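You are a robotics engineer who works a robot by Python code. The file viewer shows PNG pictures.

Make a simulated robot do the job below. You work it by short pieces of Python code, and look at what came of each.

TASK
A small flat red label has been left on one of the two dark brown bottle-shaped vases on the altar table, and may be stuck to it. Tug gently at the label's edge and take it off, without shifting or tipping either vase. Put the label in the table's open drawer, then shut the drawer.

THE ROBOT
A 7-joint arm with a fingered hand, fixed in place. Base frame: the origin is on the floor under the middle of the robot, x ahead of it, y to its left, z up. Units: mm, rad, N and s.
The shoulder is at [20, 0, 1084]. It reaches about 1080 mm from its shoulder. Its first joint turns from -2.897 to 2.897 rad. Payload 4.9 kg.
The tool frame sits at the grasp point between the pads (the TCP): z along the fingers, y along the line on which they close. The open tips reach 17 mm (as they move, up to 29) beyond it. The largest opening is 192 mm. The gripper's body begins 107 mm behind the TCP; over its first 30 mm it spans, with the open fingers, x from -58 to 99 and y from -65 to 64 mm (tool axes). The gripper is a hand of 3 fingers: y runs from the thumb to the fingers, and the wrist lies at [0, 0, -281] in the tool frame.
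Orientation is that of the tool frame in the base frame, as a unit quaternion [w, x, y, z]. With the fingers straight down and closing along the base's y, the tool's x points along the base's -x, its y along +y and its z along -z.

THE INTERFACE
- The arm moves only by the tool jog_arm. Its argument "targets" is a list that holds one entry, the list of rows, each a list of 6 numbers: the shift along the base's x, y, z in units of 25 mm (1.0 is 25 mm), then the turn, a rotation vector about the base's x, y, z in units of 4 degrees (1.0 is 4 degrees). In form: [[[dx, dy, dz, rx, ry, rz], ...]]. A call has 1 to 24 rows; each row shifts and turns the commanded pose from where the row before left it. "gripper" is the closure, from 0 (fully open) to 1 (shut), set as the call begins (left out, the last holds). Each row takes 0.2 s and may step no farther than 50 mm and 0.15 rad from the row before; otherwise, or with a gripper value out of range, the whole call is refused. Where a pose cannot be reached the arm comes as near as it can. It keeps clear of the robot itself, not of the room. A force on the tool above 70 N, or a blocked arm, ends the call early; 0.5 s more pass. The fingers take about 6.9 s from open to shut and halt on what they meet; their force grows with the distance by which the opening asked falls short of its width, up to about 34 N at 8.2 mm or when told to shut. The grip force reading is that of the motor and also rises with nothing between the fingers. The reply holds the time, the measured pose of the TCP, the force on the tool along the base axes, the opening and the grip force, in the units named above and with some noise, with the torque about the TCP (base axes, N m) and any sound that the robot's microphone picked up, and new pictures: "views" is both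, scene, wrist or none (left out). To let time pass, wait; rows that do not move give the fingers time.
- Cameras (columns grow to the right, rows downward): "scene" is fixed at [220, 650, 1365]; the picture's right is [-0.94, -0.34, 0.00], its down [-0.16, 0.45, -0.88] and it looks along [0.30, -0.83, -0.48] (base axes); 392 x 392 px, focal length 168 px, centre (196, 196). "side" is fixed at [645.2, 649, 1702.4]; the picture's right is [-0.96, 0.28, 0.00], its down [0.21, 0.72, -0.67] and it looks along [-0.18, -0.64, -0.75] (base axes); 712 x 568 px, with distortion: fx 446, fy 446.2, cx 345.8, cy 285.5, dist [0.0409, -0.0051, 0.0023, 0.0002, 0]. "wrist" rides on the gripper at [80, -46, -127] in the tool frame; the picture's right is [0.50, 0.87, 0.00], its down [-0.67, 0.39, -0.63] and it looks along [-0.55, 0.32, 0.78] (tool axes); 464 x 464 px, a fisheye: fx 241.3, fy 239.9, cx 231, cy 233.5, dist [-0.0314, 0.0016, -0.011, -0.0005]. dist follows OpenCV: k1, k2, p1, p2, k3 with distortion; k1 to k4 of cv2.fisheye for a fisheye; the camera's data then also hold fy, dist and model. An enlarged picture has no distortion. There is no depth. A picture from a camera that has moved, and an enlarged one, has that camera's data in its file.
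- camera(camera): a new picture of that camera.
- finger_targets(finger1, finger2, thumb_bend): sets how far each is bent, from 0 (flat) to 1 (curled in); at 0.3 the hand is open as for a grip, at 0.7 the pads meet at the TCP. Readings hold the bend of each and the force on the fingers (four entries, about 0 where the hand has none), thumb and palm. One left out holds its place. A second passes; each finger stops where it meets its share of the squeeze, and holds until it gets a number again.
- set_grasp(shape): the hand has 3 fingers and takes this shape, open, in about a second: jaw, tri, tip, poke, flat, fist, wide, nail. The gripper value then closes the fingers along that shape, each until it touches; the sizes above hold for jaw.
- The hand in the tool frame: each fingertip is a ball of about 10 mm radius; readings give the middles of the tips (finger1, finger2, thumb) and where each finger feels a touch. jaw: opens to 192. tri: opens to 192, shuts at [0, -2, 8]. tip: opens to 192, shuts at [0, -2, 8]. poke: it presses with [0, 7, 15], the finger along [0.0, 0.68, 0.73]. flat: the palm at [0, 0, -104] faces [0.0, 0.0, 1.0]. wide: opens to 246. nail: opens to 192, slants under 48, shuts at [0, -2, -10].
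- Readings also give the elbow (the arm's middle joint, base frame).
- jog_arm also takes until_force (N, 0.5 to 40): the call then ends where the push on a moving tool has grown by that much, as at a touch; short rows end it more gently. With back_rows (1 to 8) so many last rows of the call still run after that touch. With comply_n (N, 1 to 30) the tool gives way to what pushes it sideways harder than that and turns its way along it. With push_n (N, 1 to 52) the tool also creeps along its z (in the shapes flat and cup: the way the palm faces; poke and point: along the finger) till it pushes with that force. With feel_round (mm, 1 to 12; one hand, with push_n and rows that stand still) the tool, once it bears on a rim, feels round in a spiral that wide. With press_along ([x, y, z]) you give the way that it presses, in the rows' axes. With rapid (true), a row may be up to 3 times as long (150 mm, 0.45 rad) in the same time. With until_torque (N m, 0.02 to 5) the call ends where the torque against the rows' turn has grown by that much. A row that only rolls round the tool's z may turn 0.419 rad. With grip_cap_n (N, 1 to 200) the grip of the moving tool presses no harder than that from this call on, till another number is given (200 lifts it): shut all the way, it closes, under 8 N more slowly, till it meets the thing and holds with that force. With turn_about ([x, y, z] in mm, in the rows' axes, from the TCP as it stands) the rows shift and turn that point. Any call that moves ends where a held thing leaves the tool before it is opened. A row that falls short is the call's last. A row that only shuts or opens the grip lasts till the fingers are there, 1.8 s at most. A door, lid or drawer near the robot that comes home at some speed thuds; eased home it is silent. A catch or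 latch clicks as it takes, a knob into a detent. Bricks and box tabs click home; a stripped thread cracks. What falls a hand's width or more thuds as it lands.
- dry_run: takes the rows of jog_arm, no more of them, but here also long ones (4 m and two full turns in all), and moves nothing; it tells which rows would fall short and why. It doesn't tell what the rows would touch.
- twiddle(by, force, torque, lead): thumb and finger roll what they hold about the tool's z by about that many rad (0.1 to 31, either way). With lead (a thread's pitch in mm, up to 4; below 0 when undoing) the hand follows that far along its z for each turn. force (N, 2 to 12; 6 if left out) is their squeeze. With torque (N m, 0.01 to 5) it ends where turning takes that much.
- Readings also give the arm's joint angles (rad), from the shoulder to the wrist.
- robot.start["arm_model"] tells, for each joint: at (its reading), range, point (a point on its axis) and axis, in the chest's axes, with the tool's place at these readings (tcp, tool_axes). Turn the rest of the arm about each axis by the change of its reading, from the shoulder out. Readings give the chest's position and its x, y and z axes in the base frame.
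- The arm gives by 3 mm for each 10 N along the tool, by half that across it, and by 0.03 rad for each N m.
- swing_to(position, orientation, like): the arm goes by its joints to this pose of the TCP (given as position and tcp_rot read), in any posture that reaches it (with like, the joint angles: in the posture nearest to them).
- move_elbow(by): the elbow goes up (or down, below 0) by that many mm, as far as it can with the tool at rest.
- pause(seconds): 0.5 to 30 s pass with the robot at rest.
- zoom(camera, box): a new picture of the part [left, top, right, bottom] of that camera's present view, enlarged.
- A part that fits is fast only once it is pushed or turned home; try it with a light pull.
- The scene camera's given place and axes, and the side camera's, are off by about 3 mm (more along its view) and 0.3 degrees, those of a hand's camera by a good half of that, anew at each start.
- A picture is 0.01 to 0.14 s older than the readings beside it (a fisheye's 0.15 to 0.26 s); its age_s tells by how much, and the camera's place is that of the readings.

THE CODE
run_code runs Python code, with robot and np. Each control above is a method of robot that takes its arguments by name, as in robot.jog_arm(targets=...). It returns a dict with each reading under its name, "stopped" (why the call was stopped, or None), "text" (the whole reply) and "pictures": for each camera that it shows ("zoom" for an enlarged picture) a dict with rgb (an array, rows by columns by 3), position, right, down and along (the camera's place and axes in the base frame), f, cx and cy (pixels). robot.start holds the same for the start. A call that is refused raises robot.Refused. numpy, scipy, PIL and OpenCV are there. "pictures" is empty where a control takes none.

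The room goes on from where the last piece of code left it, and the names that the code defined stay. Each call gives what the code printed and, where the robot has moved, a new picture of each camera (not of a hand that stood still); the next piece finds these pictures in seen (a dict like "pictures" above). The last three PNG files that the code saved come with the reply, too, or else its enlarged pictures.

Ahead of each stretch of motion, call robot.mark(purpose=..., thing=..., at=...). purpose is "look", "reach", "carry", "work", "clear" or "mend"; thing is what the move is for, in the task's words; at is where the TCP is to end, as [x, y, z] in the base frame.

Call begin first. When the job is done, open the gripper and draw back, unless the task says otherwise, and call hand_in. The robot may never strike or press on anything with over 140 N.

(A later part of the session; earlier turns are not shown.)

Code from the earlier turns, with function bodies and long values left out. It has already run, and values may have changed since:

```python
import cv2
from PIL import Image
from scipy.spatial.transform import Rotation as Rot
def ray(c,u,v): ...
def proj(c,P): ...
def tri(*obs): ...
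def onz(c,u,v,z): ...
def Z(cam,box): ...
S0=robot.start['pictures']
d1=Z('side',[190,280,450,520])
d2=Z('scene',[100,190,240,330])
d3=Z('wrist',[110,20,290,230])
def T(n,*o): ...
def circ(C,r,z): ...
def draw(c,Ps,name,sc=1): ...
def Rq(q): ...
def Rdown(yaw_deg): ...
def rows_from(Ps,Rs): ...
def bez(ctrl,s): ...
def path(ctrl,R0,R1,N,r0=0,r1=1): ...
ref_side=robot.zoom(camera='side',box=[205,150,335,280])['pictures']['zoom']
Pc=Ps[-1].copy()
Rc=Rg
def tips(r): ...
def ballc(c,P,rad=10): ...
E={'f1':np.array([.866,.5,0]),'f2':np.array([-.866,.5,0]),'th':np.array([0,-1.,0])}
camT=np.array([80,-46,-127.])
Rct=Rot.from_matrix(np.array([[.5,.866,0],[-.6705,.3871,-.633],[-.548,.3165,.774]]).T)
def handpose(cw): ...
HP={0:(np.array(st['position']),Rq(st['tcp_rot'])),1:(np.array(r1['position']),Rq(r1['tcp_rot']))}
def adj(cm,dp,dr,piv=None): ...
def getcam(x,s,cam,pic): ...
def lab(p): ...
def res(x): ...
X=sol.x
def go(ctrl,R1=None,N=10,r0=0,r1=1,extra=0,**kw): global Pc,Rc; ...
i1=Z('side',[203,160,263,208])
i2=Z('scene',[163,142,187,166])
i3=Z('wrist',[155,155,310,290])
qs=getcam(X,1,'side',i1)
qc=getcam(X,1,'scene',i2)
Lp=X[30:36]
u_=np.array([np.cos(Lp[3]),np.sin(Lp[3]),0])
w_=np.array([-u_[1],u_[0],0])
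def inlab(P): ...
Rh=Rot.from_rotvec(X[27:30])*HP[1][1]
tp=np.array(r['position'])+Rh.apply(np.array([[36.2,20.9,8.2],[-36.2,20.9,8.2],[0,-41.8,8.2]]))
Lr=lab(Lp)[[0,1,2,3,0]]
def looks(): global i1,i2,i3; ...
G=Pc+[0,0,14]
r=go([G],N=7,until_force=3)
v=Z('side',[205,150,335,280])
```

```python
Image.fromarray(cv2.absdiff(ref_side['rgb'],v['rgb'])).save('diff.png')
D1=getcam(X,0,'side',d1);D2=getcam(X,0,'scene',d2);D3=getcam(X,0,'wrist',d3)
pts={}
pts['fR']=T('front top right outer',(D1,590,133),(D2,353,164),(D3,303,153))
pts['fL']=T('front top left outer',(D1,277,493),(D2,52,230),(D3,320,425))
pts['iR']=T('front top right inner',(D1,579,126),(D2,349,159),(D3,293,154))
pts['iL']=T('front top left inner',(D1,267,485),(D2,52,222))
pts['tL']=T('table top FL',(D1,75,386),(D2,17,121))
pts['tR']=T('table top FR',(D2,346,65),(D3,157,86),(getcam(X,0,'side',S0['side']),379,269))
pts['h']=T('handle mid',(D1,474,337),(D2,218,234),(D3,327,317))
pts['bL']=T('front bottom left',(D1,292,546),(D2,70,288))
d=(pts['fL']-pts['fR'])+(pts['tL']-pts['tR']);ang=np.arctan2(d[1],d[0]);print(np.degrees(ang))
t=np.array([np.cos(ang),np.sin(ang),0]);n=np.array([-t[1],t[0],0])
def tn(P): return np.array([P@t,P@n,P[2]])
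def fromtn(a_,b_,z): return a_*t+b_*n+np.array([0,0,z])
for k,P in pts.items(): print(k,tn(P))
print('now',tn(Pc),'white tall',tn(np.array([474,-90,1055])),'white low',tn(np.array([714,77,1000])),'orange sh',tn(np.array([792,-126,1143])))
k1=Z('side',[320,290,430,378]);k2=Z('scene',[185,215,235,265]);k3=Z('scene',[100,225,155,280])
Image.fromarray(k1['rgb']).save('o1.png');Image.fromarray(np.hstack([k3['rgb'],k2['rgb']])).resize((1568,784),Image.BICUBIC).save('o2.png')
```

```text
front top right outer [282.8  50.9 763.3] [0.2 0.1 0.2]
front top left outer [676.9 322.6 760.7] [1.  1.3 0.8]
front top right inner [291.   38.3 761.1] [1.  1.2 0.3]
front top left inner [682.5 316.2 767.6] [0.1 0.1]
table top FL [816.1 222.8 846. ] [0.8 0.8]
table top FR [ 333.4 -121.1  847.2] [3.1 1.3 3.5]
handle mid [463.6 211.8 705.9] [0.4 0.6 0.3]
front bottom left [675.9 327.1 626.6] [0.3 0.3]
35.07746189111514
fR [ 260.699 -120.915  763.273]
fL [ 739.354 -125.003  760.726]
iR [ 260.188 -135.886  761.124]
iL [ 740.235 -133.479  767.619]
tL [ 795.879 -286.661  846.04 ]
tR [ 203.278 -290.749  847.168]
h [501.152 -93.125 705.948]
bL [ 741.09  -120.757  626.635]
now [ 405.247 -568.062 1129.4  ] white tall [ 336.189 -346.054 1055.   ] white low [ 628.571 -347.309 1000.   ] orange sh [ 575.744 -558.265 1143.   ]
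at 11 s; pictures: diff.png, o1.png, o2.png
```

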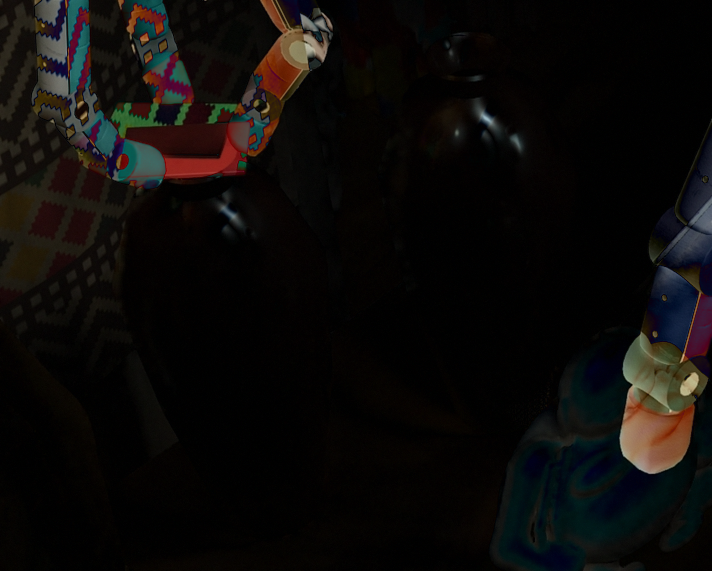

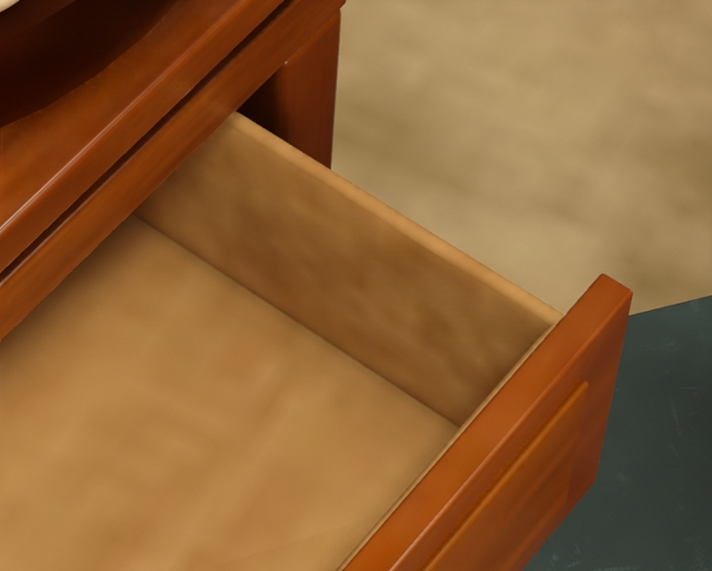

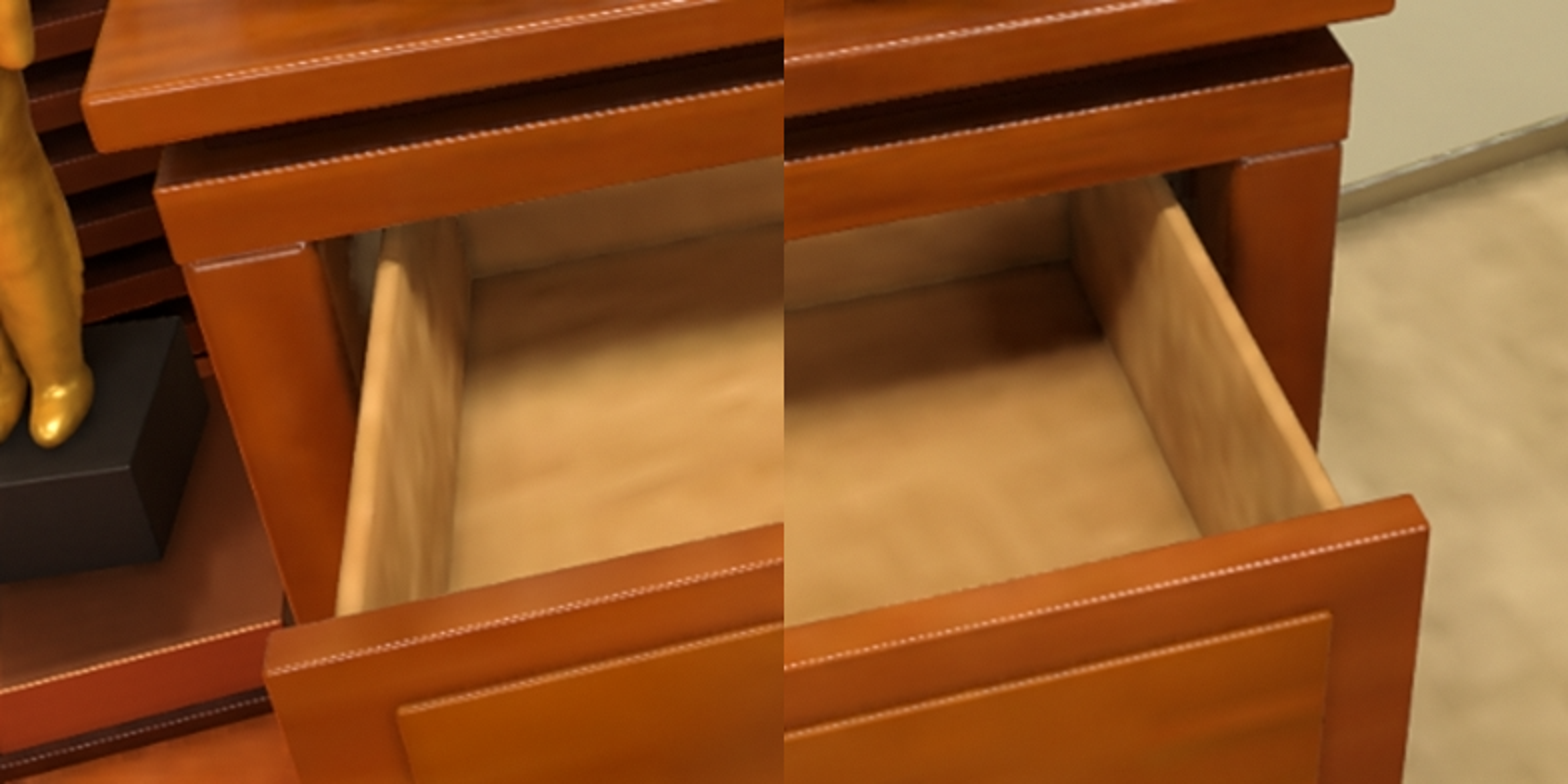

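```python
K1=getcam(X,0,'side',k1);K2=getcam(X,0,'scene',k2);K3=getcam(X,0,'scene',k3)
for z in (635,645,655,665):
    print(z,[tn(onz(c_,u,v_,z))[:2].round(0).tolist() for c_,u,v_ in ((K1,132,212),(K1,458,427),(K2,144,130),(K2,208,268.5),(D3,195,195),(K3,235,140),(K3,224,297),(D3,243,402),(D3,303,397))])
print('side top',[tn(onz(K1,552,324,z)).round(0) for z in (735,745,755)])
print('rail',tn(T('rail corner',(K1,286,62),(K2,228,81))))
Rp=Rdown(np.degrees(ang)+30-0)
for yaw in (-19.5,0,35,65):
    R_=Rdown(yaw);print(yaw,'cam',tn(R_.apply(camT)).round(0),[tn(R_.apply(E[f]*90)).round(0)[:2] for f in E])
m1=Z('scene',[150,80,200,160]);m2=Z('side',[160,60,290,200])
```

```text
635 [[280.0, -364.0], [281.0, -179.0], [279.0, -410.0], [281.0, -251.0], [279.0, -335.0], [720.0, -413.0], [720.0, -252.0], [717.0, -344.0], [717.0, -169.0]]
645 [[285.0, -360.0], [287.0, -176.0], [283.0, -399.0], [285.0, -242.0], [280.0, -332.0], [717.0, -402.0], [717.0, -243.0], [713.0, -341.0], [713.0, -169.0]]
655 [[291.0, -355.0], [293.0, -173.0], [287.0, -388.0], [289.0, -233.0], [281.0, -330.0], [715.0, -391.0], [715.0, -234.0], [708.0, -338.0], [708.0, -168.0]]
665 [[297.0, -350.0], [298.0, -170.0], [291.0, -377.0], [292.0, -224.0], [282.0, -327.0], [713.0, -380.0], [713.0, -225.0], [703.0, -336.0], [703.0, -167.0]]
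side top [array([ 274., -146.,  735.]), array([ 281., -143.,  745.]), array([ 287., -140.,  755.])]
rail corner [ 379.3 -100.6  764.7] [0.5 0.5]
rail [ 252.639 -300.327  764.717]
-19.5 cam [ 39.  84. 127.] [array([90.,  9.]), array([-37., -82.]), array([-52.,  73.])]
0 cam [  8.  92. 127.] [array([82., 38.]), array([ -8., -90.]), array([-74.,  52.])]
35 cam [-46.  80. 127.] [array([45., 78.]), array([ 45., -78.]), array([-90.,   0.])]
65 cam [-80.  46. 127.] [array([ 0., 90.]), array([ 78., -45.]), array([-78., -45.])]
at 11 s; pictures: 054_zoom.png, 055_zoom.png
```

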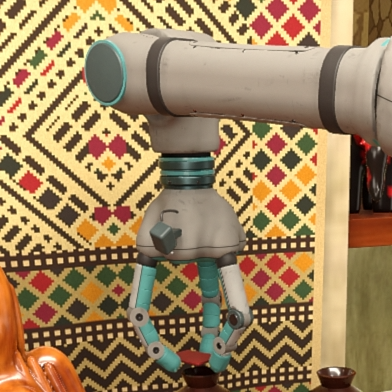

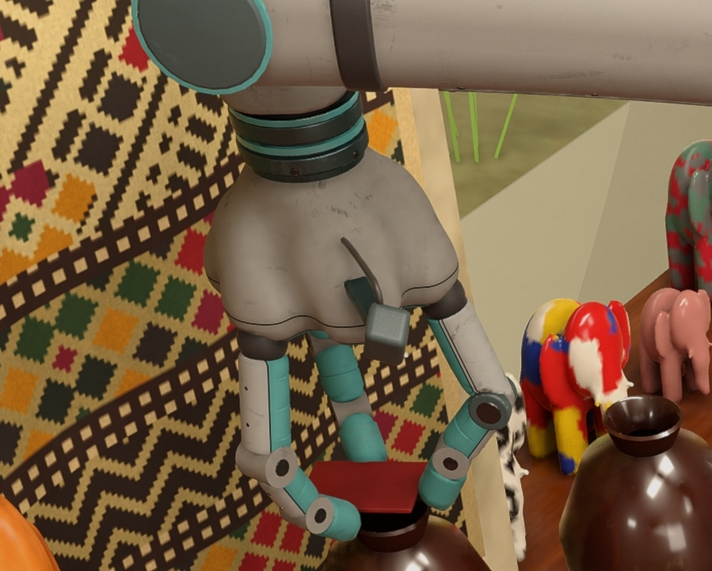

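```python
M1=getcam(X,0,'scene',m1);M2=getcam(X,0,'side',m2)
def intool(P): q=Rc.inv().apply(P-np.array(r['position']));return q.round(1),np.hypot(q[0],q[1]).round(1)
print('cam body',intool(tri((M1,166,237),(M2,387,332))[0]),'low',intool(tri((M1,165,254),(M2,383,360))[0]))
print('f1 mid',intool(tri((M1,139,325),(M2,282,466))[0]),'th mid',intool(tri((M1,235,318),(M2,489,412))[0]))
def handpts(ro=72,rt=76,tip=34):
    P=[]
    for f,e in E.items():
        l=np.array([-e[1],e[0],0]);m=rt if f=='th' else ro
        chain=np.array([[54,-107],[m,-50],[(m+tip)/2,-10],[tip,7.5]])
        for i in range(3):
            for s in np.linspace(0,1,6):
                c_=chain[i]*(1-s)+chain[i+1]*s
                for th in np.linspace(0,2*np.pi,12,endpoint=False):
                    rad=11.5 if i<2 else 10
                    for h in ((-12,12) if i<2 else (-9,9)): P.append(e*(c_[0]+rad*np.cos(th))+l*h+[0,0,c_[1]+rad*np.sin(th)])
    for z,rad in ((-107,65),(-125,67),(-145,65),(-165,52),(-185,38),(-210,45),(-250,48),(-290,48),(-330,48)):
        for th in np.linspace(0,2*np.pi,36,endpoint=False): P.append([rad*np.cos(th),rad*np.sin(th),z])
    for i in (-12,12):
        for j in (-12,0,12):
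            for k in (2,-12,-26): P.append(camT+Rct.apply([i,j,k]))
    return np.array(P)
def boxes(front=-122):
    return {'top':([203,-670,824],[797,-288,847]),'rail':([215,-660,764],[785,-298,800]),'front':([260,front-17,625],[741,front,763]),'inner':([272,front-25,625],[728,front-17,747]),
    'wt':([230,-420,846],[450,-292,980]),'wth':([295,-390,846],[380,-305,1062]),'wl':([510,-420,846],[750,-292,1008]),'or':([535,-640,846],[790,-430,1150]),'orh':([590,-600,846],[720,-480,1275]),'v':([380,-593,846],[430,-543,1105]),'v2':([220,-560,846],[280,-495,1106])}
def clear(Ps,Rs,HPts,front=None):
    out={}
    for i,(P,R_) in enumerate(zip(Ps,Rs)):
        W=P+R_.apply(HPts);Q=np.c_[W@t,W@n,W[:,2]]
        for k,(lo,hi) in boxes(-122 if front is None else front).items():
            d=np.linalg.norm(np.maximum(np.maximum(np.array(lo)-Q,Q-np.array(hi)),0),axis=1).min()
            if k not in out or d<out[k][0]: out[k]=(round(float(d),1),i)
    return out
Rp=Rdown(5)
c1=[fromtn(405,-568,1200),fromtn(415,-330,1230),fromtn(460,-150,1200),fromtn(460,-172,1000),fromtn(460,-180,850)]
Ps,Rs=path([Pc]+c1,Rc,Rp,100,.05,.9);print(clear(Ps,Rs,handpts()))
c2=[fromtn(460,-186,760),fromtn(460,-217,720),fromtn(460,-217,657)]
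Ps2,Rs2=path([c1[-1]]+c2,Rp,Rp,100);print(clear(Ps2,Rs2,handpts()),clear(Ps2,Rs2,handpts(75,79,44)))
rows=rows_from(*path([Pc]+c1,Rc,Rp,24,.05,.9));print(np.linalg.norm(np.array(rows)[:,:3],axis=1).max()*25)
print(robot.dry_run(targets=[rows_from(*path([Pc]+c1,Rc,Rp,16,.05,.9))+rows_from(*path([c1[-1]]+c2,Rp,Rp,8))])['text'])
```

```text
cam body (array([  84.7,  -49.9, -137. ]), np.float64(98.3)) low (array([  82.1,  -44.1, -120.6]), np.float64(93.2))
f1 mid (array([ 58.4,  30.1, -39.7]), np.float64(65.7)) th mid (array([  9.5, -68.8, -48.4]), np.float64(69.4))
{'top': (44.0, 100), 'rail': (77.3, 100), 'front': (71.4, 100), 'inner': (85.9, 100), 'wt': (28.5, 99), 'wth': (70.2, 62), 'wl': (47.6, 100), 'or': (52.6, 0), 'orh': (94.0, 32), 'v': (7.1, 0), 'v2': (82.6, 0)}
{'top': (7.2, 78), 'rail': (5.3, 62), 'front': (13.0, 100), 'inner': (10.6, 49), 'wt': (15.6, 68), 'wth': (57.0, 70), 'wl': (29.0, 69), 'or': (163.5, 77), 'orh': (230.7, 77), 'v': (263.8, 59), 'v2': (268.2, 78)} {'top': (7.2, 78), 'rail': (2.5, 64), 'front': (10.8, 43), 'inner': (7.5, 49), 'wt': (15.6, 68), 'wth': (57.0, 70), 'wl': (29.0, 69), 'or': (163.5, 77), 'orh': (230.7, 77), 'v': (260.9, 58), 'v2': (268.2, 78)}
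46.17431372386448
every row is in reach
fingertips at the last pose, as now bent (base frame): [[516.0, 117.0, 650.0], [521.0, 58.0, 650.0], [473.0, 84.0, 650.0]]
at 11 s; pictures: scene, wrist, side
```

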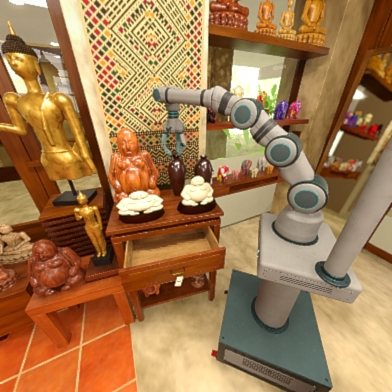

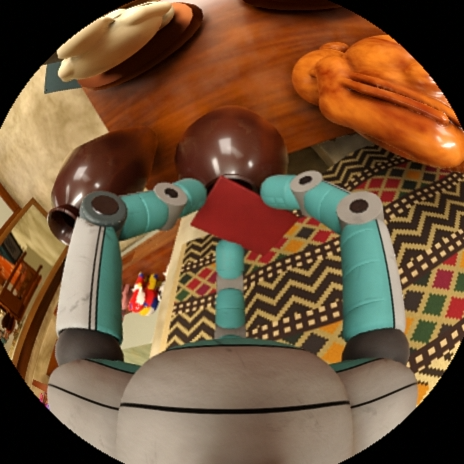

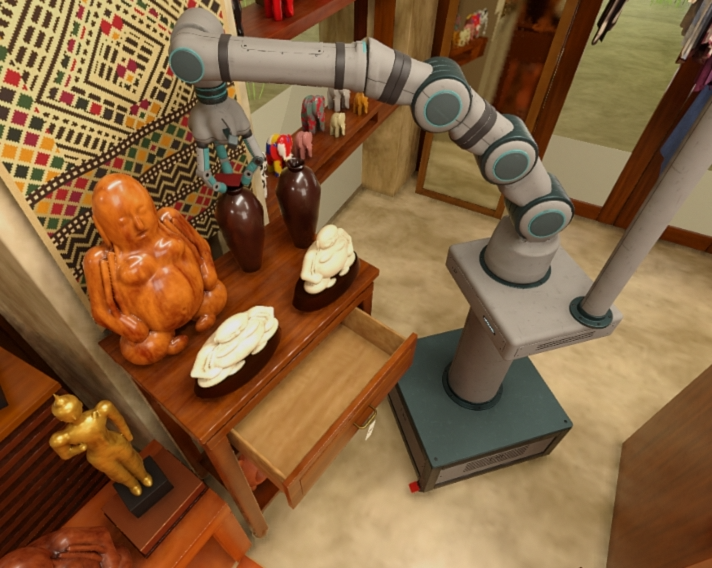

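```python
c1=[fromtn(405,-568,1200),fromtn(418,-330,1220),fromtn(472,-150,1190),fromtn(472,-172,1000),fromtn(472,-182,845)]
print(clear(*path([Pc]+c1,Rc,Rp,100,.05,.9),handpts(68,71)))
robot.mark(purpose='carry',thing='red label',at=c1[-1].round(1).tolist())
r=go(c1,Rp,N=24,r0=.05,r1=.9)
n1=Z('side',[240,280,420,424]);n2=Z('scene',[135,180,225,270]);n3=Z('wrist',[120,110,345,335])
```

```text
{'top': (42.4, 100), 'rail': (73.8, 100), 'front': (67.0, 100), 'inner': (81.1, 100), 'wt': (32.1, 100), 'wth': (76.5, 60), 'wl': (40.1, 99), 'or': (56.2, 0), 'orh': (96.1, 32), 'v': (7.1, 0), 'v2': (84.0, 1)}
time: 16.6
position: [491.9, 122.8, 843.8]
tcp_rot: [-0.002, 0.677, 0.736, -0.001]
ft_force: [-0.2, -0.1, -0.1]
wrist_torque: [-0.05, 0.02, 0.02]
gripper_width: 46.6
gripper_force: 5.3
shape: jaw
bend: [0.6, 0.61, 0.61]
finger forces: [4.1, 4.4, 0.0, 0.1, 1.6, 0.0]
fingertips: [[29.2, 14.4, 7.2], [-29.1, 14.8, 6.6], [-0.1, -28.7, 5.1]]
touch: [[22.4, 15.4, 7.6], [-22.1, 14.0, 7.7], [0.0, -20.9, 6.7]]
joint angles: [-0.393, 0.105, 0.494, 1.742, 0.005, 0.805, 0.304]
elbow: [159.5, 60.3, 1390.7]
joints allow a turn about the tool's z of: [2.618, -3.316]
chest position: [0.6, -0.0, 1083.4]
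chest axes: [[1.0, 0.0002, -0.0001], [-0.0002, 1.0, -0.0001], [0.0001, 0.0001, 1.0]]
at 17 s; pictures: scene, wrist, side, 059_zoom.png, 060_zoom.png, 061_zoom.png
```

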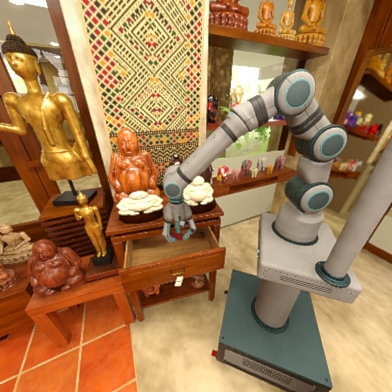

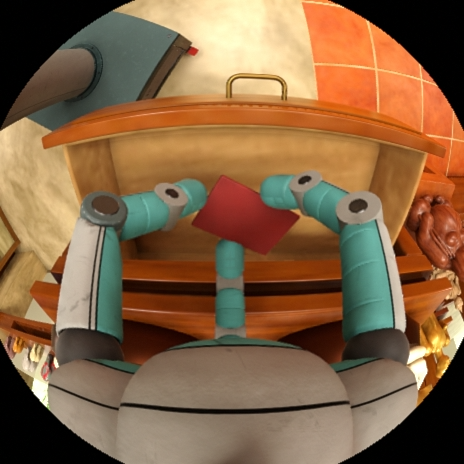

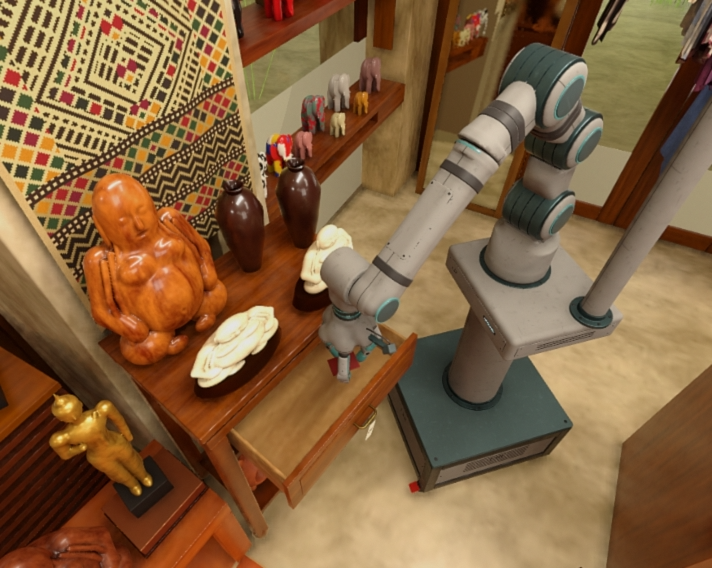

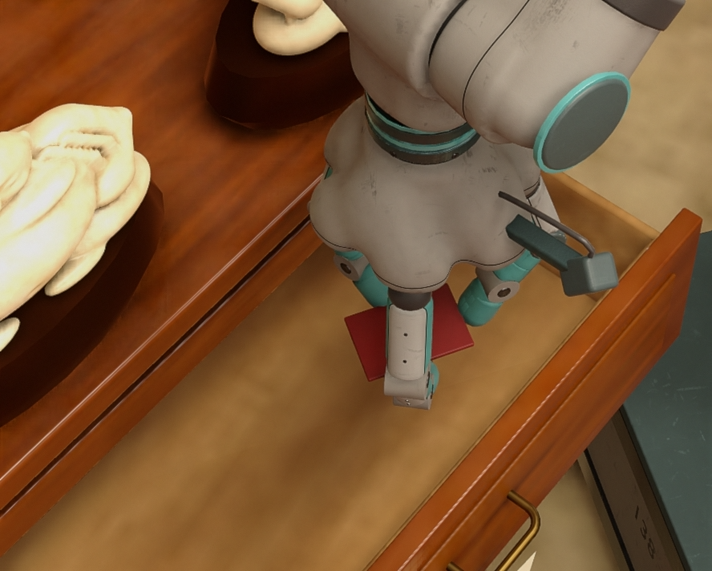

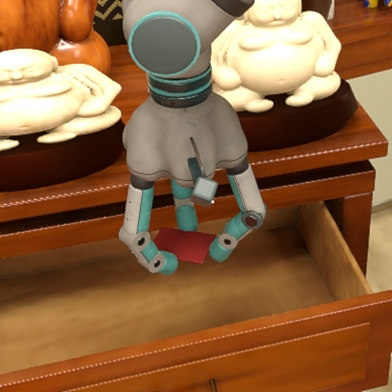

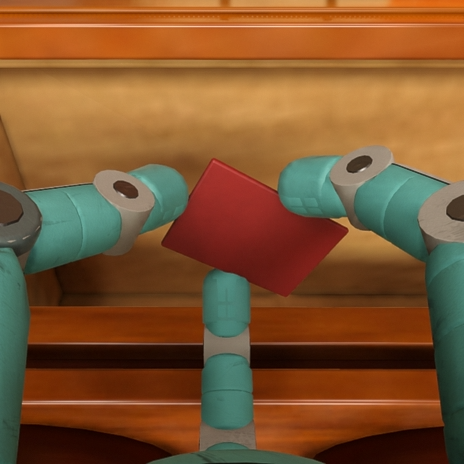

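```python
W=seen['wrist']
for nm,v_,z in (('front outer',23,762),('front inner',58,762),('inner wall',66,745),('rail low',307,765),('rail top',343,795),('top low',369,824),('top edge',402,846)):
    print(nm,tn(onz(n3,300,v_,z)).round(1))
for z in (630,640,650): print(z,tn(onz(n3,62,293,z)).round(),tn(onz(n3,0,118,z)).round(),tn(onz(W,381,146,z)).round(),tn(onz(W,109,142,z)).round())
print(tn(T('back corner',(n3,62,293),(K2,144,130))))
print(tn(T('fR',(W,43,139),(D1,590,133),(D2,353,164))),tn(T('fL',(W,446,149),(D1,277,493),(D2,52,230))))
for nn in (-210,-213,-216):
    c2=[fromtn(472,-186,760),fromtn(472,nn,720),fromtn(472,nn,662)]
    Ps2,Rs2=path([Pc]+c2,Rp,Rp,100);print(nn,clear(Ps2,Rs2,handpts(67,70)),clear(Ps2,Rs2,handpts(73,77,42)))
```

```text
front outer [ 506.4 -122.3  762. ]
front inner [ 508.  -136.9  762. ]
inner wall [ 511.2 -144.5  745. ]
rail low [ 525.5 -302.9  765. ]
rail top [ 521.8 -306.9  795. ]
top low [ 516.6 -295.9  824. ]
top edge [ 513.6 -296.1  846. ]
630 [ 279. -417.  630.] [ 280. -212.  630.] [ 724. -179.  630.] [ 280. -179.  630.]
640 [ 284. -407.  640.] [ 285. -209.  640.] [ 717. -176.  640.] [ 286. -176.  640.]
650 [ 290. -398.  650.] [ 291. -205.  650.] [ 710. -174.  650.] [ 292. -174.  650.]
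back corner [ 468.3 -188.1  623.5] [0.1 0.1]
[ 275.123 -423.092  623.458]
fR [282.9  47.5 758.5] [1.6 1.7 1. ]
fL [676.4 323.7 763.3] [1.  0.6 0.9]
[ 258.823 -123.732  758.535] [ 739.575 -123.819  763.343]
-210 {'top': (13.6, 80), 'rail': (15.1, 63), 'front': (8.5, 100), 'inner': (8.7, 66), 'wt': (23.7, 69), 'wth': (69.5, 70), 'wl': (28.8, 69), 'or': (166.0, 76), 'orh': (231.5, 79), 'v': (272.3, 73), 'v2': (280.0, 73)} {'top': (12.5, 40), 'rail': (9.2, 63), 'front': (8.5, 100), 'inner': (5.3, 66), 'wt': (22.7, 32), 'wth': (69.5, 70), 'wl': (28.8, 69), 'or': (164.1, 42), 'orh': (230.6, 46), 'v': (267.8, 52), 'v2': (280.0, 73)}
-213 {'top': (10.7, 80), 'rail': (12.8, 63), 'front': (10.8, 99), 'inner': (10.4, 49), 'wt': (21.4, 69), 'wth': (67.7, 71), 'wl': (26.7, 70), 'or': (163.3, 78), 'orh': (228.9, 80), 'v': (269.4, 79), 'v2': (277.8, 74)} {'top': (10.7, 80), 'rail': (7.0, 62), 'front': (10.6, 43), 'inner': (6.8, 50), 'wt': (21.4, 69), 'wth': (67.7, 71), 'wl': (26.7, 70), 'or': (163.2, 45), 'orh': (228.9, 80), 'v': (266.1, 55), 'v2': (277.8, 74)}
-216 {'top': (7.8, 80), 'rail': (10.5, 68), 'front': (13.4, 99), 'inner': (11.8, 49), 'wt': (18.9, 69), 'wth': (65.9, 71), 'wl': (24.2, 70), 'or': (160.5, 76), 'orh': (226.2, 78), 'v': (266.5, 79), 'v2': (275.5, 80)} {'top': (7.8, 80), 'rail': (4.7, 62), 'front': (11.6, 43), 'inner': (8.2, 49), 'wt': (18.9, 69), 'wth': (65.9, 71), 'wl': (24.2, 70), 'or': (160.5, 76), 'orh': (226.2, 78), 'v': (264.2, 58), 'v2': (275.5, 80)}
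at 17 s; pictures: none, as the robot has not moved
```

```python
G=fromtn(472,-217,652)
robot.mark(purpose='carry',thing='red label',at=G.round(1).tolist())
c2=[fromtn(472,-190,765),fromtn(472,-217,730),fromtn(472,-217,680)]
print(clear(*path([Pc]+c2,Rp,Rp,100),handpts(67,70)))
r=go(c2,N=10)
if not r['stopped'] and np.linalg.norm(r['ft_force'])<3:
    r=go([G],N=6,until_force=3)
n1=Z('side',[270,330,390,426]);n2=Z('scene',[150,215,215,280]);n3=Z('wrist',[120,110,345,335])
```

```text
{'top': (5.2, 77), 'rail': (6.3, 68), 'front': (18.9, 45), 'inner': (16.0, 52), 'wt': (15.4, 77), 'wth': (63.5, 79), 'wl': (20.8, 76), 'or': (158.0, 82), 'orh': (223.7, 77), 'v': (263.9, 81), 'v2': (273.0, 77)}
time: 19.2
position: [512.1, 94.4, 679.7]
tcp_rot: [-0.002, 0.677, 0.736, -0.001]
ft_force: [0.1, -0.1, 0.1]
wrist_torque: [0.0, -0.02, 0.0]
gripper_width: 48.2
gripper_force: 4.7
shape: jaw
bend: [0.6, 0.6, 0.6]
finger forces: [4.7, 4.7, 0.0, 0.0, 0.4, 0.0]
fingertips: [[29.5, 15.7, 6.9], [-29.8, 15.9, 6.8], [-0.3, -29.6, 6.2]]
touch: [[22.0, 15.9, 6.7], [-22.1, 15.7, 6.6], [-0.1, -19.1, 6.3]]
joint angles: [-0.323, 0.429, 0.614, 1.573, 0.007, 0.529, 0.232]
elbow: [257.1, 80.9, 1304.8]
joints allow a turn about the tool's z of: [2.618, -3.142]
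chest position: [0.6, -0.0, 1083.4]
chest axes: [[1.0, 0.0002, -0.0001], [-0.0002, 1.0, -0.0001], [0.0001, 0.0001, 1.0]]
time: 20.9
position: [512.8, 93.6, 650.8]
tcp_rot: [-0.002, 0.677, 0.736, -0.002]
ft_force: [0.1, 0.7, 0.0]
wrist_torque: [0.01, -0.01, 0.0]
gripper_width: 46.5
gripper_force: 5.3
shape: jaw
bend: [0.6, 0.6, 0.61]
finger forces: [3.9, 3.9, 0.1, 0.0, 1.0, 0.0]
fingertips: [[29.9, 15.6, 7.1], [-30.2, 14.8, 7.7], [-0.2, -28.7, 7.4]]
touch: [[21.8, 15.1, 6.6], [-21.5, 16.4, 6.3], [0.1, -20.9, 7.2]]
joint angles: [-0.325, 0.49, 0.628, 1.534, 0.007, 0.492, 0.234]
elbow: [272.8, 85.1, 1288.9]
joints allow a turn about the tool's z of: [2.618, -3.142]
chest position: [0.6, -0.0, 1083.4]
chest axes: [[1.0, 0.0002, -0.0001], [-0.0002, 1.0, 0.0], [0.0001, 0.0, 1.0]]
at 21 s; pictures: scene, wrist, side, 065_zoom.png, 066_zoom.png, 067_zoom.png
```

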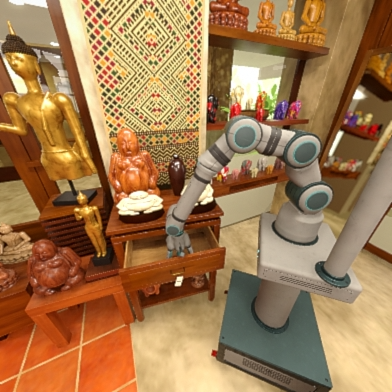

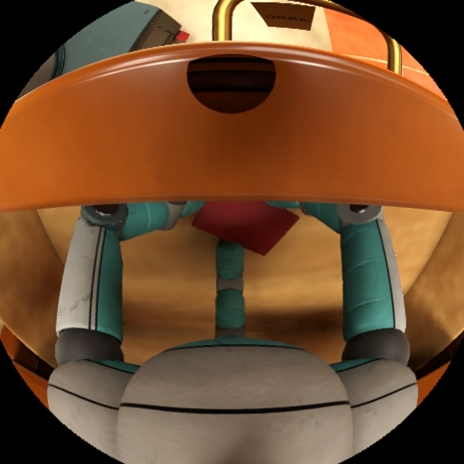

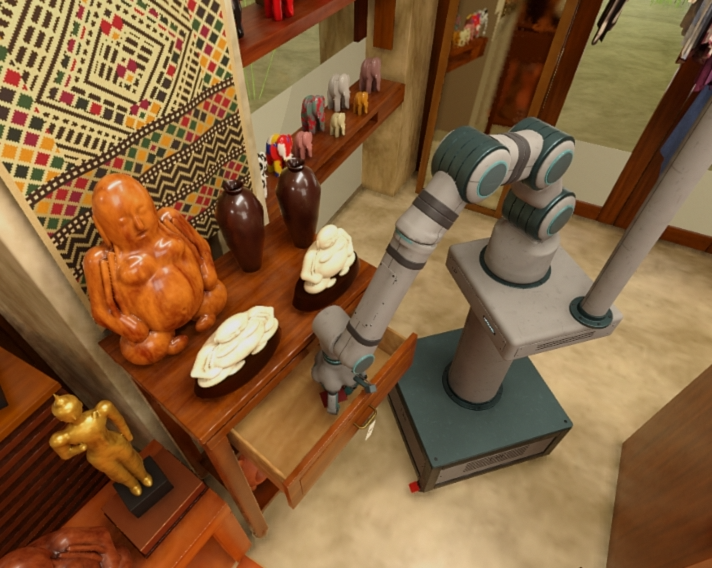

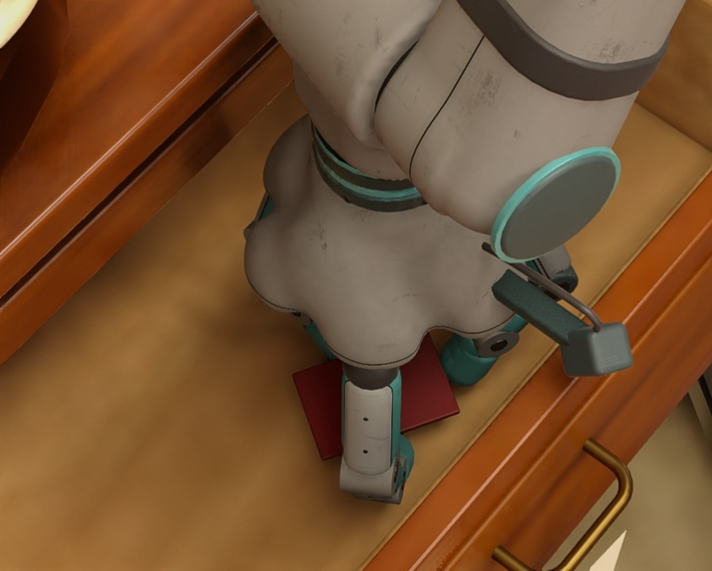

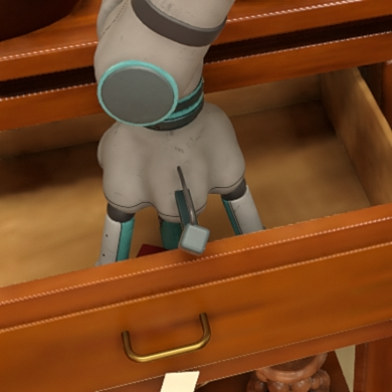

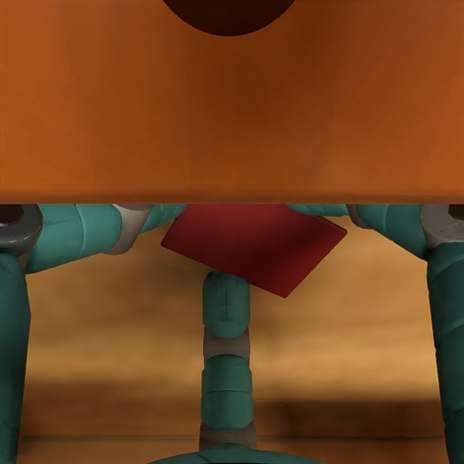

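```python
robot.mark(purpose='clear',thing='red label',at=Pc.round(1).tolist())
r=robot.jog_arm(targets=[[[0]*6]*2],gripper=0.665)
print(r['text'])
n1=Z('side',[290,350,380,422]);n3=Z('wrist',[120,110,345,335])
# plan the push
for th in (55,65,75):
    Rpush=Rot.from_rotvec(-t*np.radians(th))*Rp
    print(th,'z',tn(Rpush.apply([0,0,1.])))
    HPc=handpts(62,66,10)
    Pend=fromtn(500,-298+22,735)
    print(clear([Pend],[Rpush],HPc,front=-298))
```

```text
time: 22.1
position: [512.9, 93.6, 651.1]
tcp_rot: [-0.002, 0.677, 0.736, -0.001]
ft_force: [-0.3, 0.1, -0.2]
mean force: [0.13, 0.15, -0.11]
wrist_torque: [-0.01, -0.03, 0.0]
gripper_width: 63.5
gripper_force: 0.2
shape: jaw
bend: [0.57, 0.57, 0.57]
finger forces: [0.1, 0.1, 0.1, 0.1, 0.0, 0.1]
fingertips: [[37.3, 21.1, 7.8], [-37.3, 19.9, 6.8], [-0.2, -41.6, 7.9]]
joint angles: [-0.325, 0.49, 0.628, 1.534, 0.007, 0.49, 0.234]
elbow: [271.6, 82.4, 1287.1]
joints allow a turn about the tool's z of: [2.618, -3.142]
chest position: [0.6, -0.0, 1083.4]
chest axes: [[1.0, 0.0002, -0.0001], [-0.0002, 1.0, -0.0001], [0.0001, 0.0001, 1.0]]
55 z [-0.    -0.819 -0.574]
{'top': (8.4, 0), 'rail': (0.0, 0), 'front': (0.0, 0), 'inner': (17.0, 0), 'wt': (46.3, 0), 'wth': (113.6, 0), 'wl': (26.6, 0), 'or': (149.9, 0), 'orh': (209.6, 0), 'v': (260.7, 0), 'v2': (294.5, 0)}
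65 z [-0.    -0.906 -0.423]
{'top': (21.2, 0), 'rail': (4.4, 0), 'front': (1.0, 0), 'inner': (18.0, 0), 'wt': (53.2, 0), 'wth': (117.8, 0), 'wl': (37.3, 0), 'or': (155.7, 0), 'orh': (214.8, 0), 'v': (266.3, 0), 'v2': (298.6, 0)}
75 z [ 0.    -0.966 -0.259]
{'top': (32.2, 0), 'rail': (8.7, 0), 'front': (2.5, 0), 'inner': (19.5, 0), 'wt': (62.8, 0), 'wth': (123.3, 0), 'wl': (50.1, 0), 'or': (161.4, 0), 'orh': (220.0, 0), 'v': (272.0, 0), 'v2': (302.7, 0)}
at 22 s; pictures: scene, wrist, side, 070_zoom.png, 071_zoom.png
```

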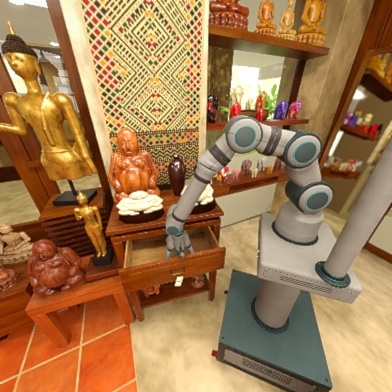

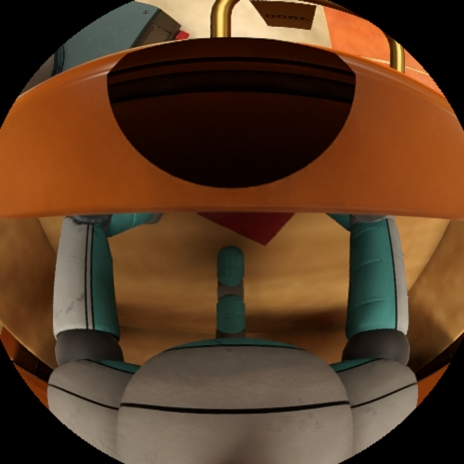

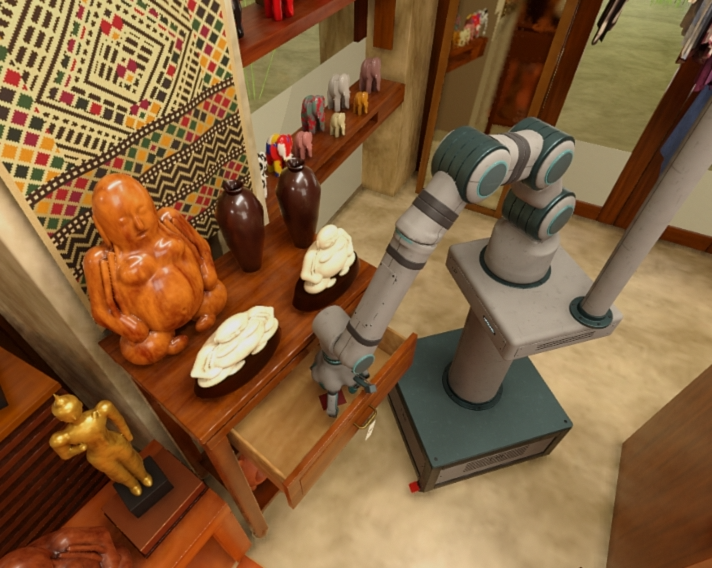

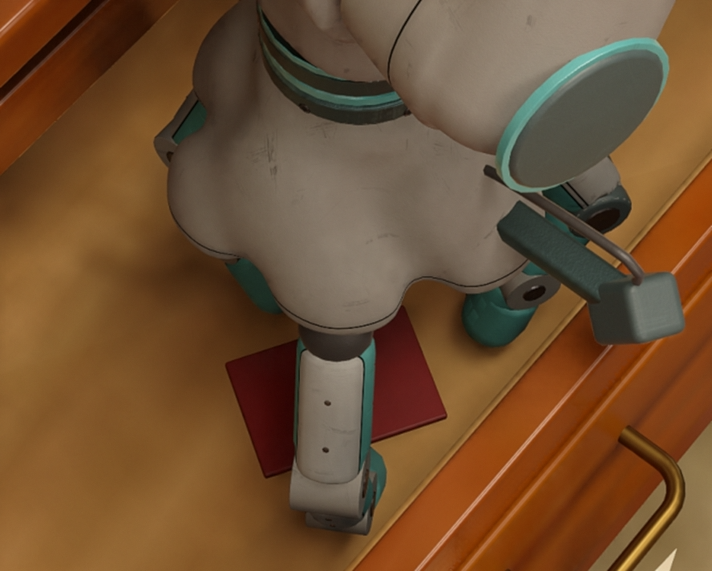

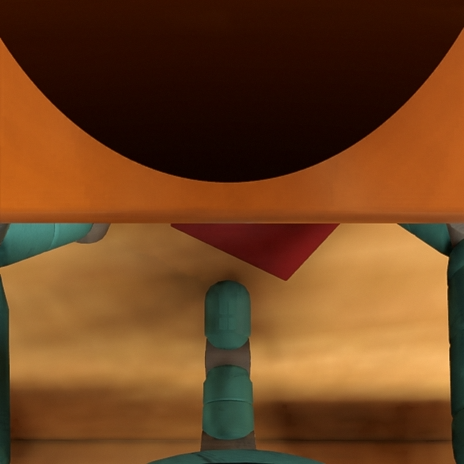

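```python
SS=getcam(X,0,'side',S0['side']);SC=getcam(X,0,'scene',S0['scene']);SW=S0['wrist']
print(tn(T('platform corner',(SS,509,346),(SC,259,262))))
print(tn(T('platform far corner',(SS,448,248),(SC,261,214))))
print(tn(T('pole foot',(SS,592,310),(SC,334,272))))
for z in (0,400,800,1000): print(z,onz(SS,625,442,z).round(),onz(SS,712,364,z).round(),onz(SW,357,60,z).round(),onz(SW,340,62,z).round(),onz(SW,385,86,z).round())
Rpush=Rot.from_rotvec(-t*np.radians(70))*Rp
for tt_ in (410,590):
    Ps=[Pc,fromtn(472,-185,800),fromtn((472+tt_)/2,-90,820),fromtn(tt_,-80,705),fromtn(tt_,-180,705),fromtn(tt_,-290,705)]
    Rs=[Rp,Rp,Rot.from_rotvec(-t*np.radians(35))*Rp,Rpush,Rpush,Rpush]
    print(tt_,'wrist',Ps[3]+Rpush.apply([0,0,-281]),robot.dry_run(targets=[rows_from(Ps,Rs)])['text'])
Image.fromarray(SW['rgb'][0:200,230:464]).resize((936,800),Image.BICUBIC).save('o1.png')
```

```text
platform corner [154.9 214.8 901. ] [3.3 3.3]
[250.272  86.775 901.046]
platform far corner [ 147.8 -109.2  889.7] [1.2 1.2]
[  58.227 -174.344  889.69 ]
pole foot [-62.  187.3 914.2] [0.4 0.4]
[ 56.881 188.955 914.156]
0 [-586.  246.    0.] [-1179.    49.    -0.] [-180.  661.    0.] [-81. 584.   0.] [-192.  922.    0.]
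400 [-297.  341.  400.] [-751.  190.  400.] [-27. 503. 400.] [ 44. 447. 400.] [-35. 689. 400.]
800 [ -9. 436. 800.] [-323.  331.  800.] [127. 344. 800.] [169. 311. 800.] [122. 457. 800.]
1000 [ 136.  483. 1000.] [-109.  401. 1000.] [ 203.  265. 1000.] [ 232.  243. 1000.] [ 200.  340. 1000.]
410 wrist [229.762 386.245 801.108] every row is in reach
fingertips at the last pose, as now bent (base frame): [[533.0, 19.0, 682.0], [514.0, -19.0, 742.0], [474.0, -22.0, 683.0]]
590 wrist [377.069 489.688 801.108] every row is in reach
fingertips at the last pose, as now bent (base frame): [[681.0, 123.0, 682.0], [661.0, 84.0, 742.0], [622.0, 81.0, 683.0]]
at 22 s; pictures: scene, wrist, side, o1.png
```

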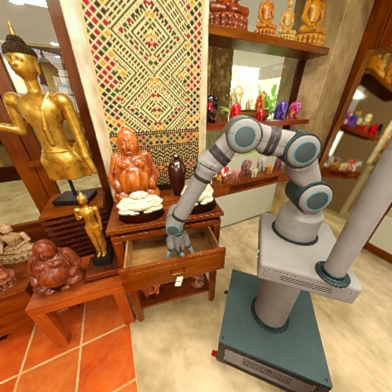

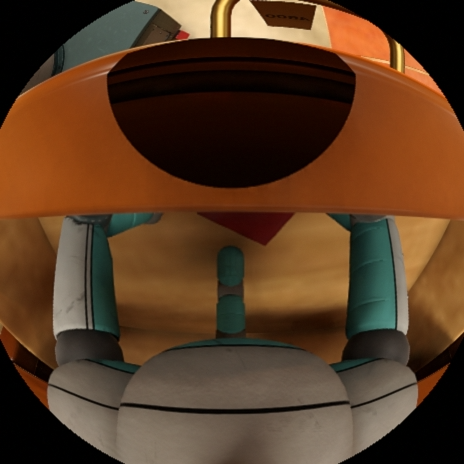

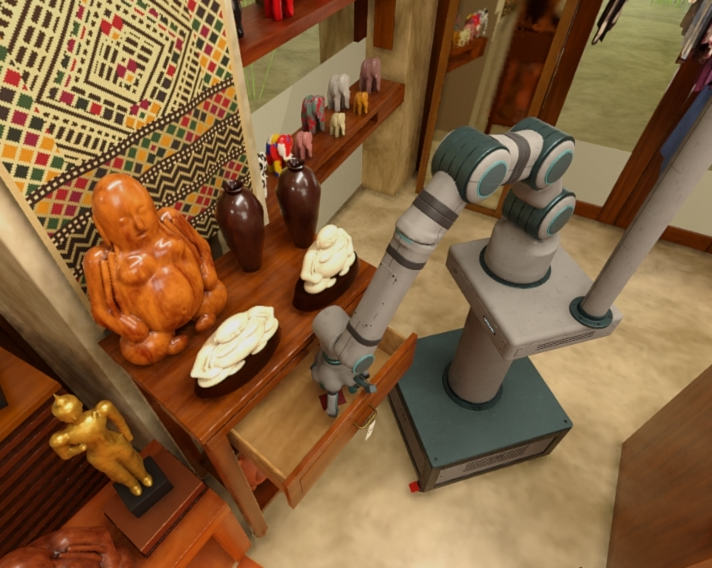

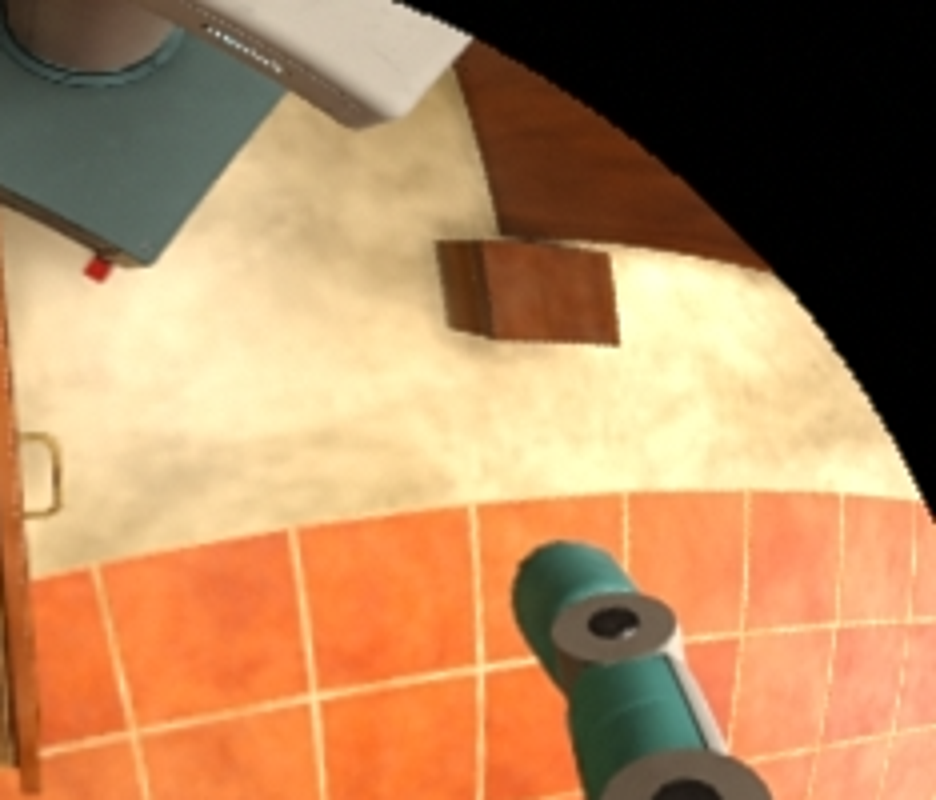

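```python
c3=[fromtn(472,-216,715),fromtn(472,-194,735),fromtn(474,-182,800)]
c4=[fromtn(480,-170,850),fromtn(550,-50,850),fromtn(590,-45,730),fromtn(590,-88,712)]
A=clear(*path([Pc]+c3,Rp,Rp,100),handpts(72,76,42));B=clear(*path([c3[-1]]+c4,Rp,Rpush,100,0,.95),handpts(72,76,42))
print(A,B)
rw=np.array(rows_from(*path([c3[-1]]+c4,Rp,Rpush,16,0,.95)));print(np.linalg.norm(rw[:,:3],axis=1).max()*25,np.radians(np.linalg.norm(rw[:,3:],axis=1).max()*4))
if min(v_[0] for v_ in A.values())>6 and min(v_[0] for v_ in B.values())>1:
    robot.mark(purpose='clear',thing='red label',at=c3[-1].round(1).tolist())
    r=go(c3,N=9)
    if not r['stopped']:
        robot.mark(purpose='reach',thing='drawer',at=c4[-1].round(1).tolist())
        r=go(c4,Rpush,N=16,r1=.95,gripper=0.96,grip_cap_n=200)
    n1=Z('side',[220,300,440,520]);n2=Z('scene',[105,200,235,330])
```

```text
{'top': (7.9, 25), 'rail': (6.9, 41), 'front': (7.9, 68), 'inner': (5.3, 60), 'wt': (19.5, 35), 'wth': (66.3, 33), 'wl': (24.7, 35), 'or': (160.7, 28), 'orh': (226.3, 26), 'v': (266.5, 24), 'v2': (275.5, 22)} {'top': (22.7, 0), 'rail': (47.6, 0), 'front': (2.7, 100), 'inner': (20.1, 100), 'wt': (29.1, 1), 'wth': (87.9, 0), 'wl': (35.8, 0), 'or': (171.7, 1), 'orh': (238.4, 0), 'v': (279.3, 0), 'v2': (292.9, 1)}
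28.39373722798172 0.12544620634579973
at 22 s; pictures: none, as the robot has not moved
```

```python
best=None
for z1_ in (715,730,745):
  for n2_ in (-194,-200,-206):
    for z2_ in (720,735,750):
        cc=[fromtn(472,-216,z1_),fromtn(472,n2_,z2_),fromtn(474,-184,800)]
        A=clear(*path([Pc]+cc,Rp,Rp,60),handpts(72,76,42));m=min(A['top'][0]+2,A['rail'][0]+3,A['front'][0],A['inner'][0])
        if best is None or m>best[0]: best=(m,cc,A)
print(best[0],best[2]);c3=best[1]
c4=[fromtn(480,-170,850),fromtn(550,-50,850),fromtn(590,-45,730),fromtn(590,-86,712)]
if best[0]>6:
    robot.mark(purpose='clear',thing='red label',at=c3[-1].round(1).tolist())
    r=go(c3,N=9)
    if not r['stopped']:
        robot.mark(purpose='reach',thing='drawer',at=c4[-1].round(1).tolist())
        r=go(c4,Rpush,N=16,r1=.95,gripper=0.96,grip_cap_n=200)
    n1=Z('side',[220,300,440,520]);n2=Z('scene',[105,200,235,330])
```

```text
8.2 {'top': (7.6, 15), 'rail': (5.2, 26), 'front': (8.7, 0), 'inner': (8.4, 36), 'wt': (18.5, 22), 'wth': (65.7, 20), 'wl': (23.8, 21), 'or': (160.2, 17), 'orh': (226.0, 16), 'v': (264.7, 28), 'v2': (275.3, 19)}
time: 24.4
position: [495.1, 122.1, 799.5]
tcp_rot: [-0.002, 0.677, 0.736, -0.001]
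ft_force: [0.5, 0.0, -1.1]
wrist_torque: [0.03, -0.01, -0.03]
gripper_width: 63.6
gripper_force: 0.1
shape: jaw
bend: [0.57, 0.57, 0.57]
finger forces: [0.0, 0.1, 0.0, 0.0, 0.0, 0.0]
fingertips: [[37.3, 21.1, 7.8], [-37.3, 19.9, 6.8], [-0.2, -41.6, 7.9]]
joint angles: [-0.389, 0.175, 0.538, 1.714, 0.005, 0.717, 0.302]
elbow: [186.9, 70.6, 1372.1]
joints allow a turn about the tool's z of: [2.618, -3.316]
chest position: [0.6, -0.1, 1083.4]
chest axes: [[1.0, 0.0002, -0.0001], [-0.0002, 1.0, 0.0], [0.0001, 0.0, 1.0]]
time: 27.9
position: [533.7, 270.0, 712.6]
tcp_rot: [0.561, 0.553, 0.603, -0.125]
ft_force: [-0.5, 0.1, 0.1]
wrist_torque: [-0.01, 0.02, 0.0]
gripper_width: 7.4
gripper_force: 0.0
shape: jaw
bend: [0.69, 0.68, 0.69]
finger forces: [0.0, 0.0, 0.0, 0.0, 0.0, 0.1]
fingertips: [[11.8, 7.3, 7.0], [-12.3, 7.1, 8.6], [-0.3, -14.6, 7.7]]
joint angles: [-0.983, 0.997, 0.562, 1.136, -1.089, 1.412, 1.676]
elbow: [206.0, 275.5, 1143.3]
joints allow a turn about the tool's z of: [1.396, -4.712]
chest position: [0.5, -0.0, 1083.4]
chest axes: [[1.0, 0.0002, 0.0], [-0.0002, 1.0, -0.0001], [0.0, 0.0001, 1.0]]
at 28 s; pictures: scene, wrist, side, 078_zoom.png, 079_zoom.png
```

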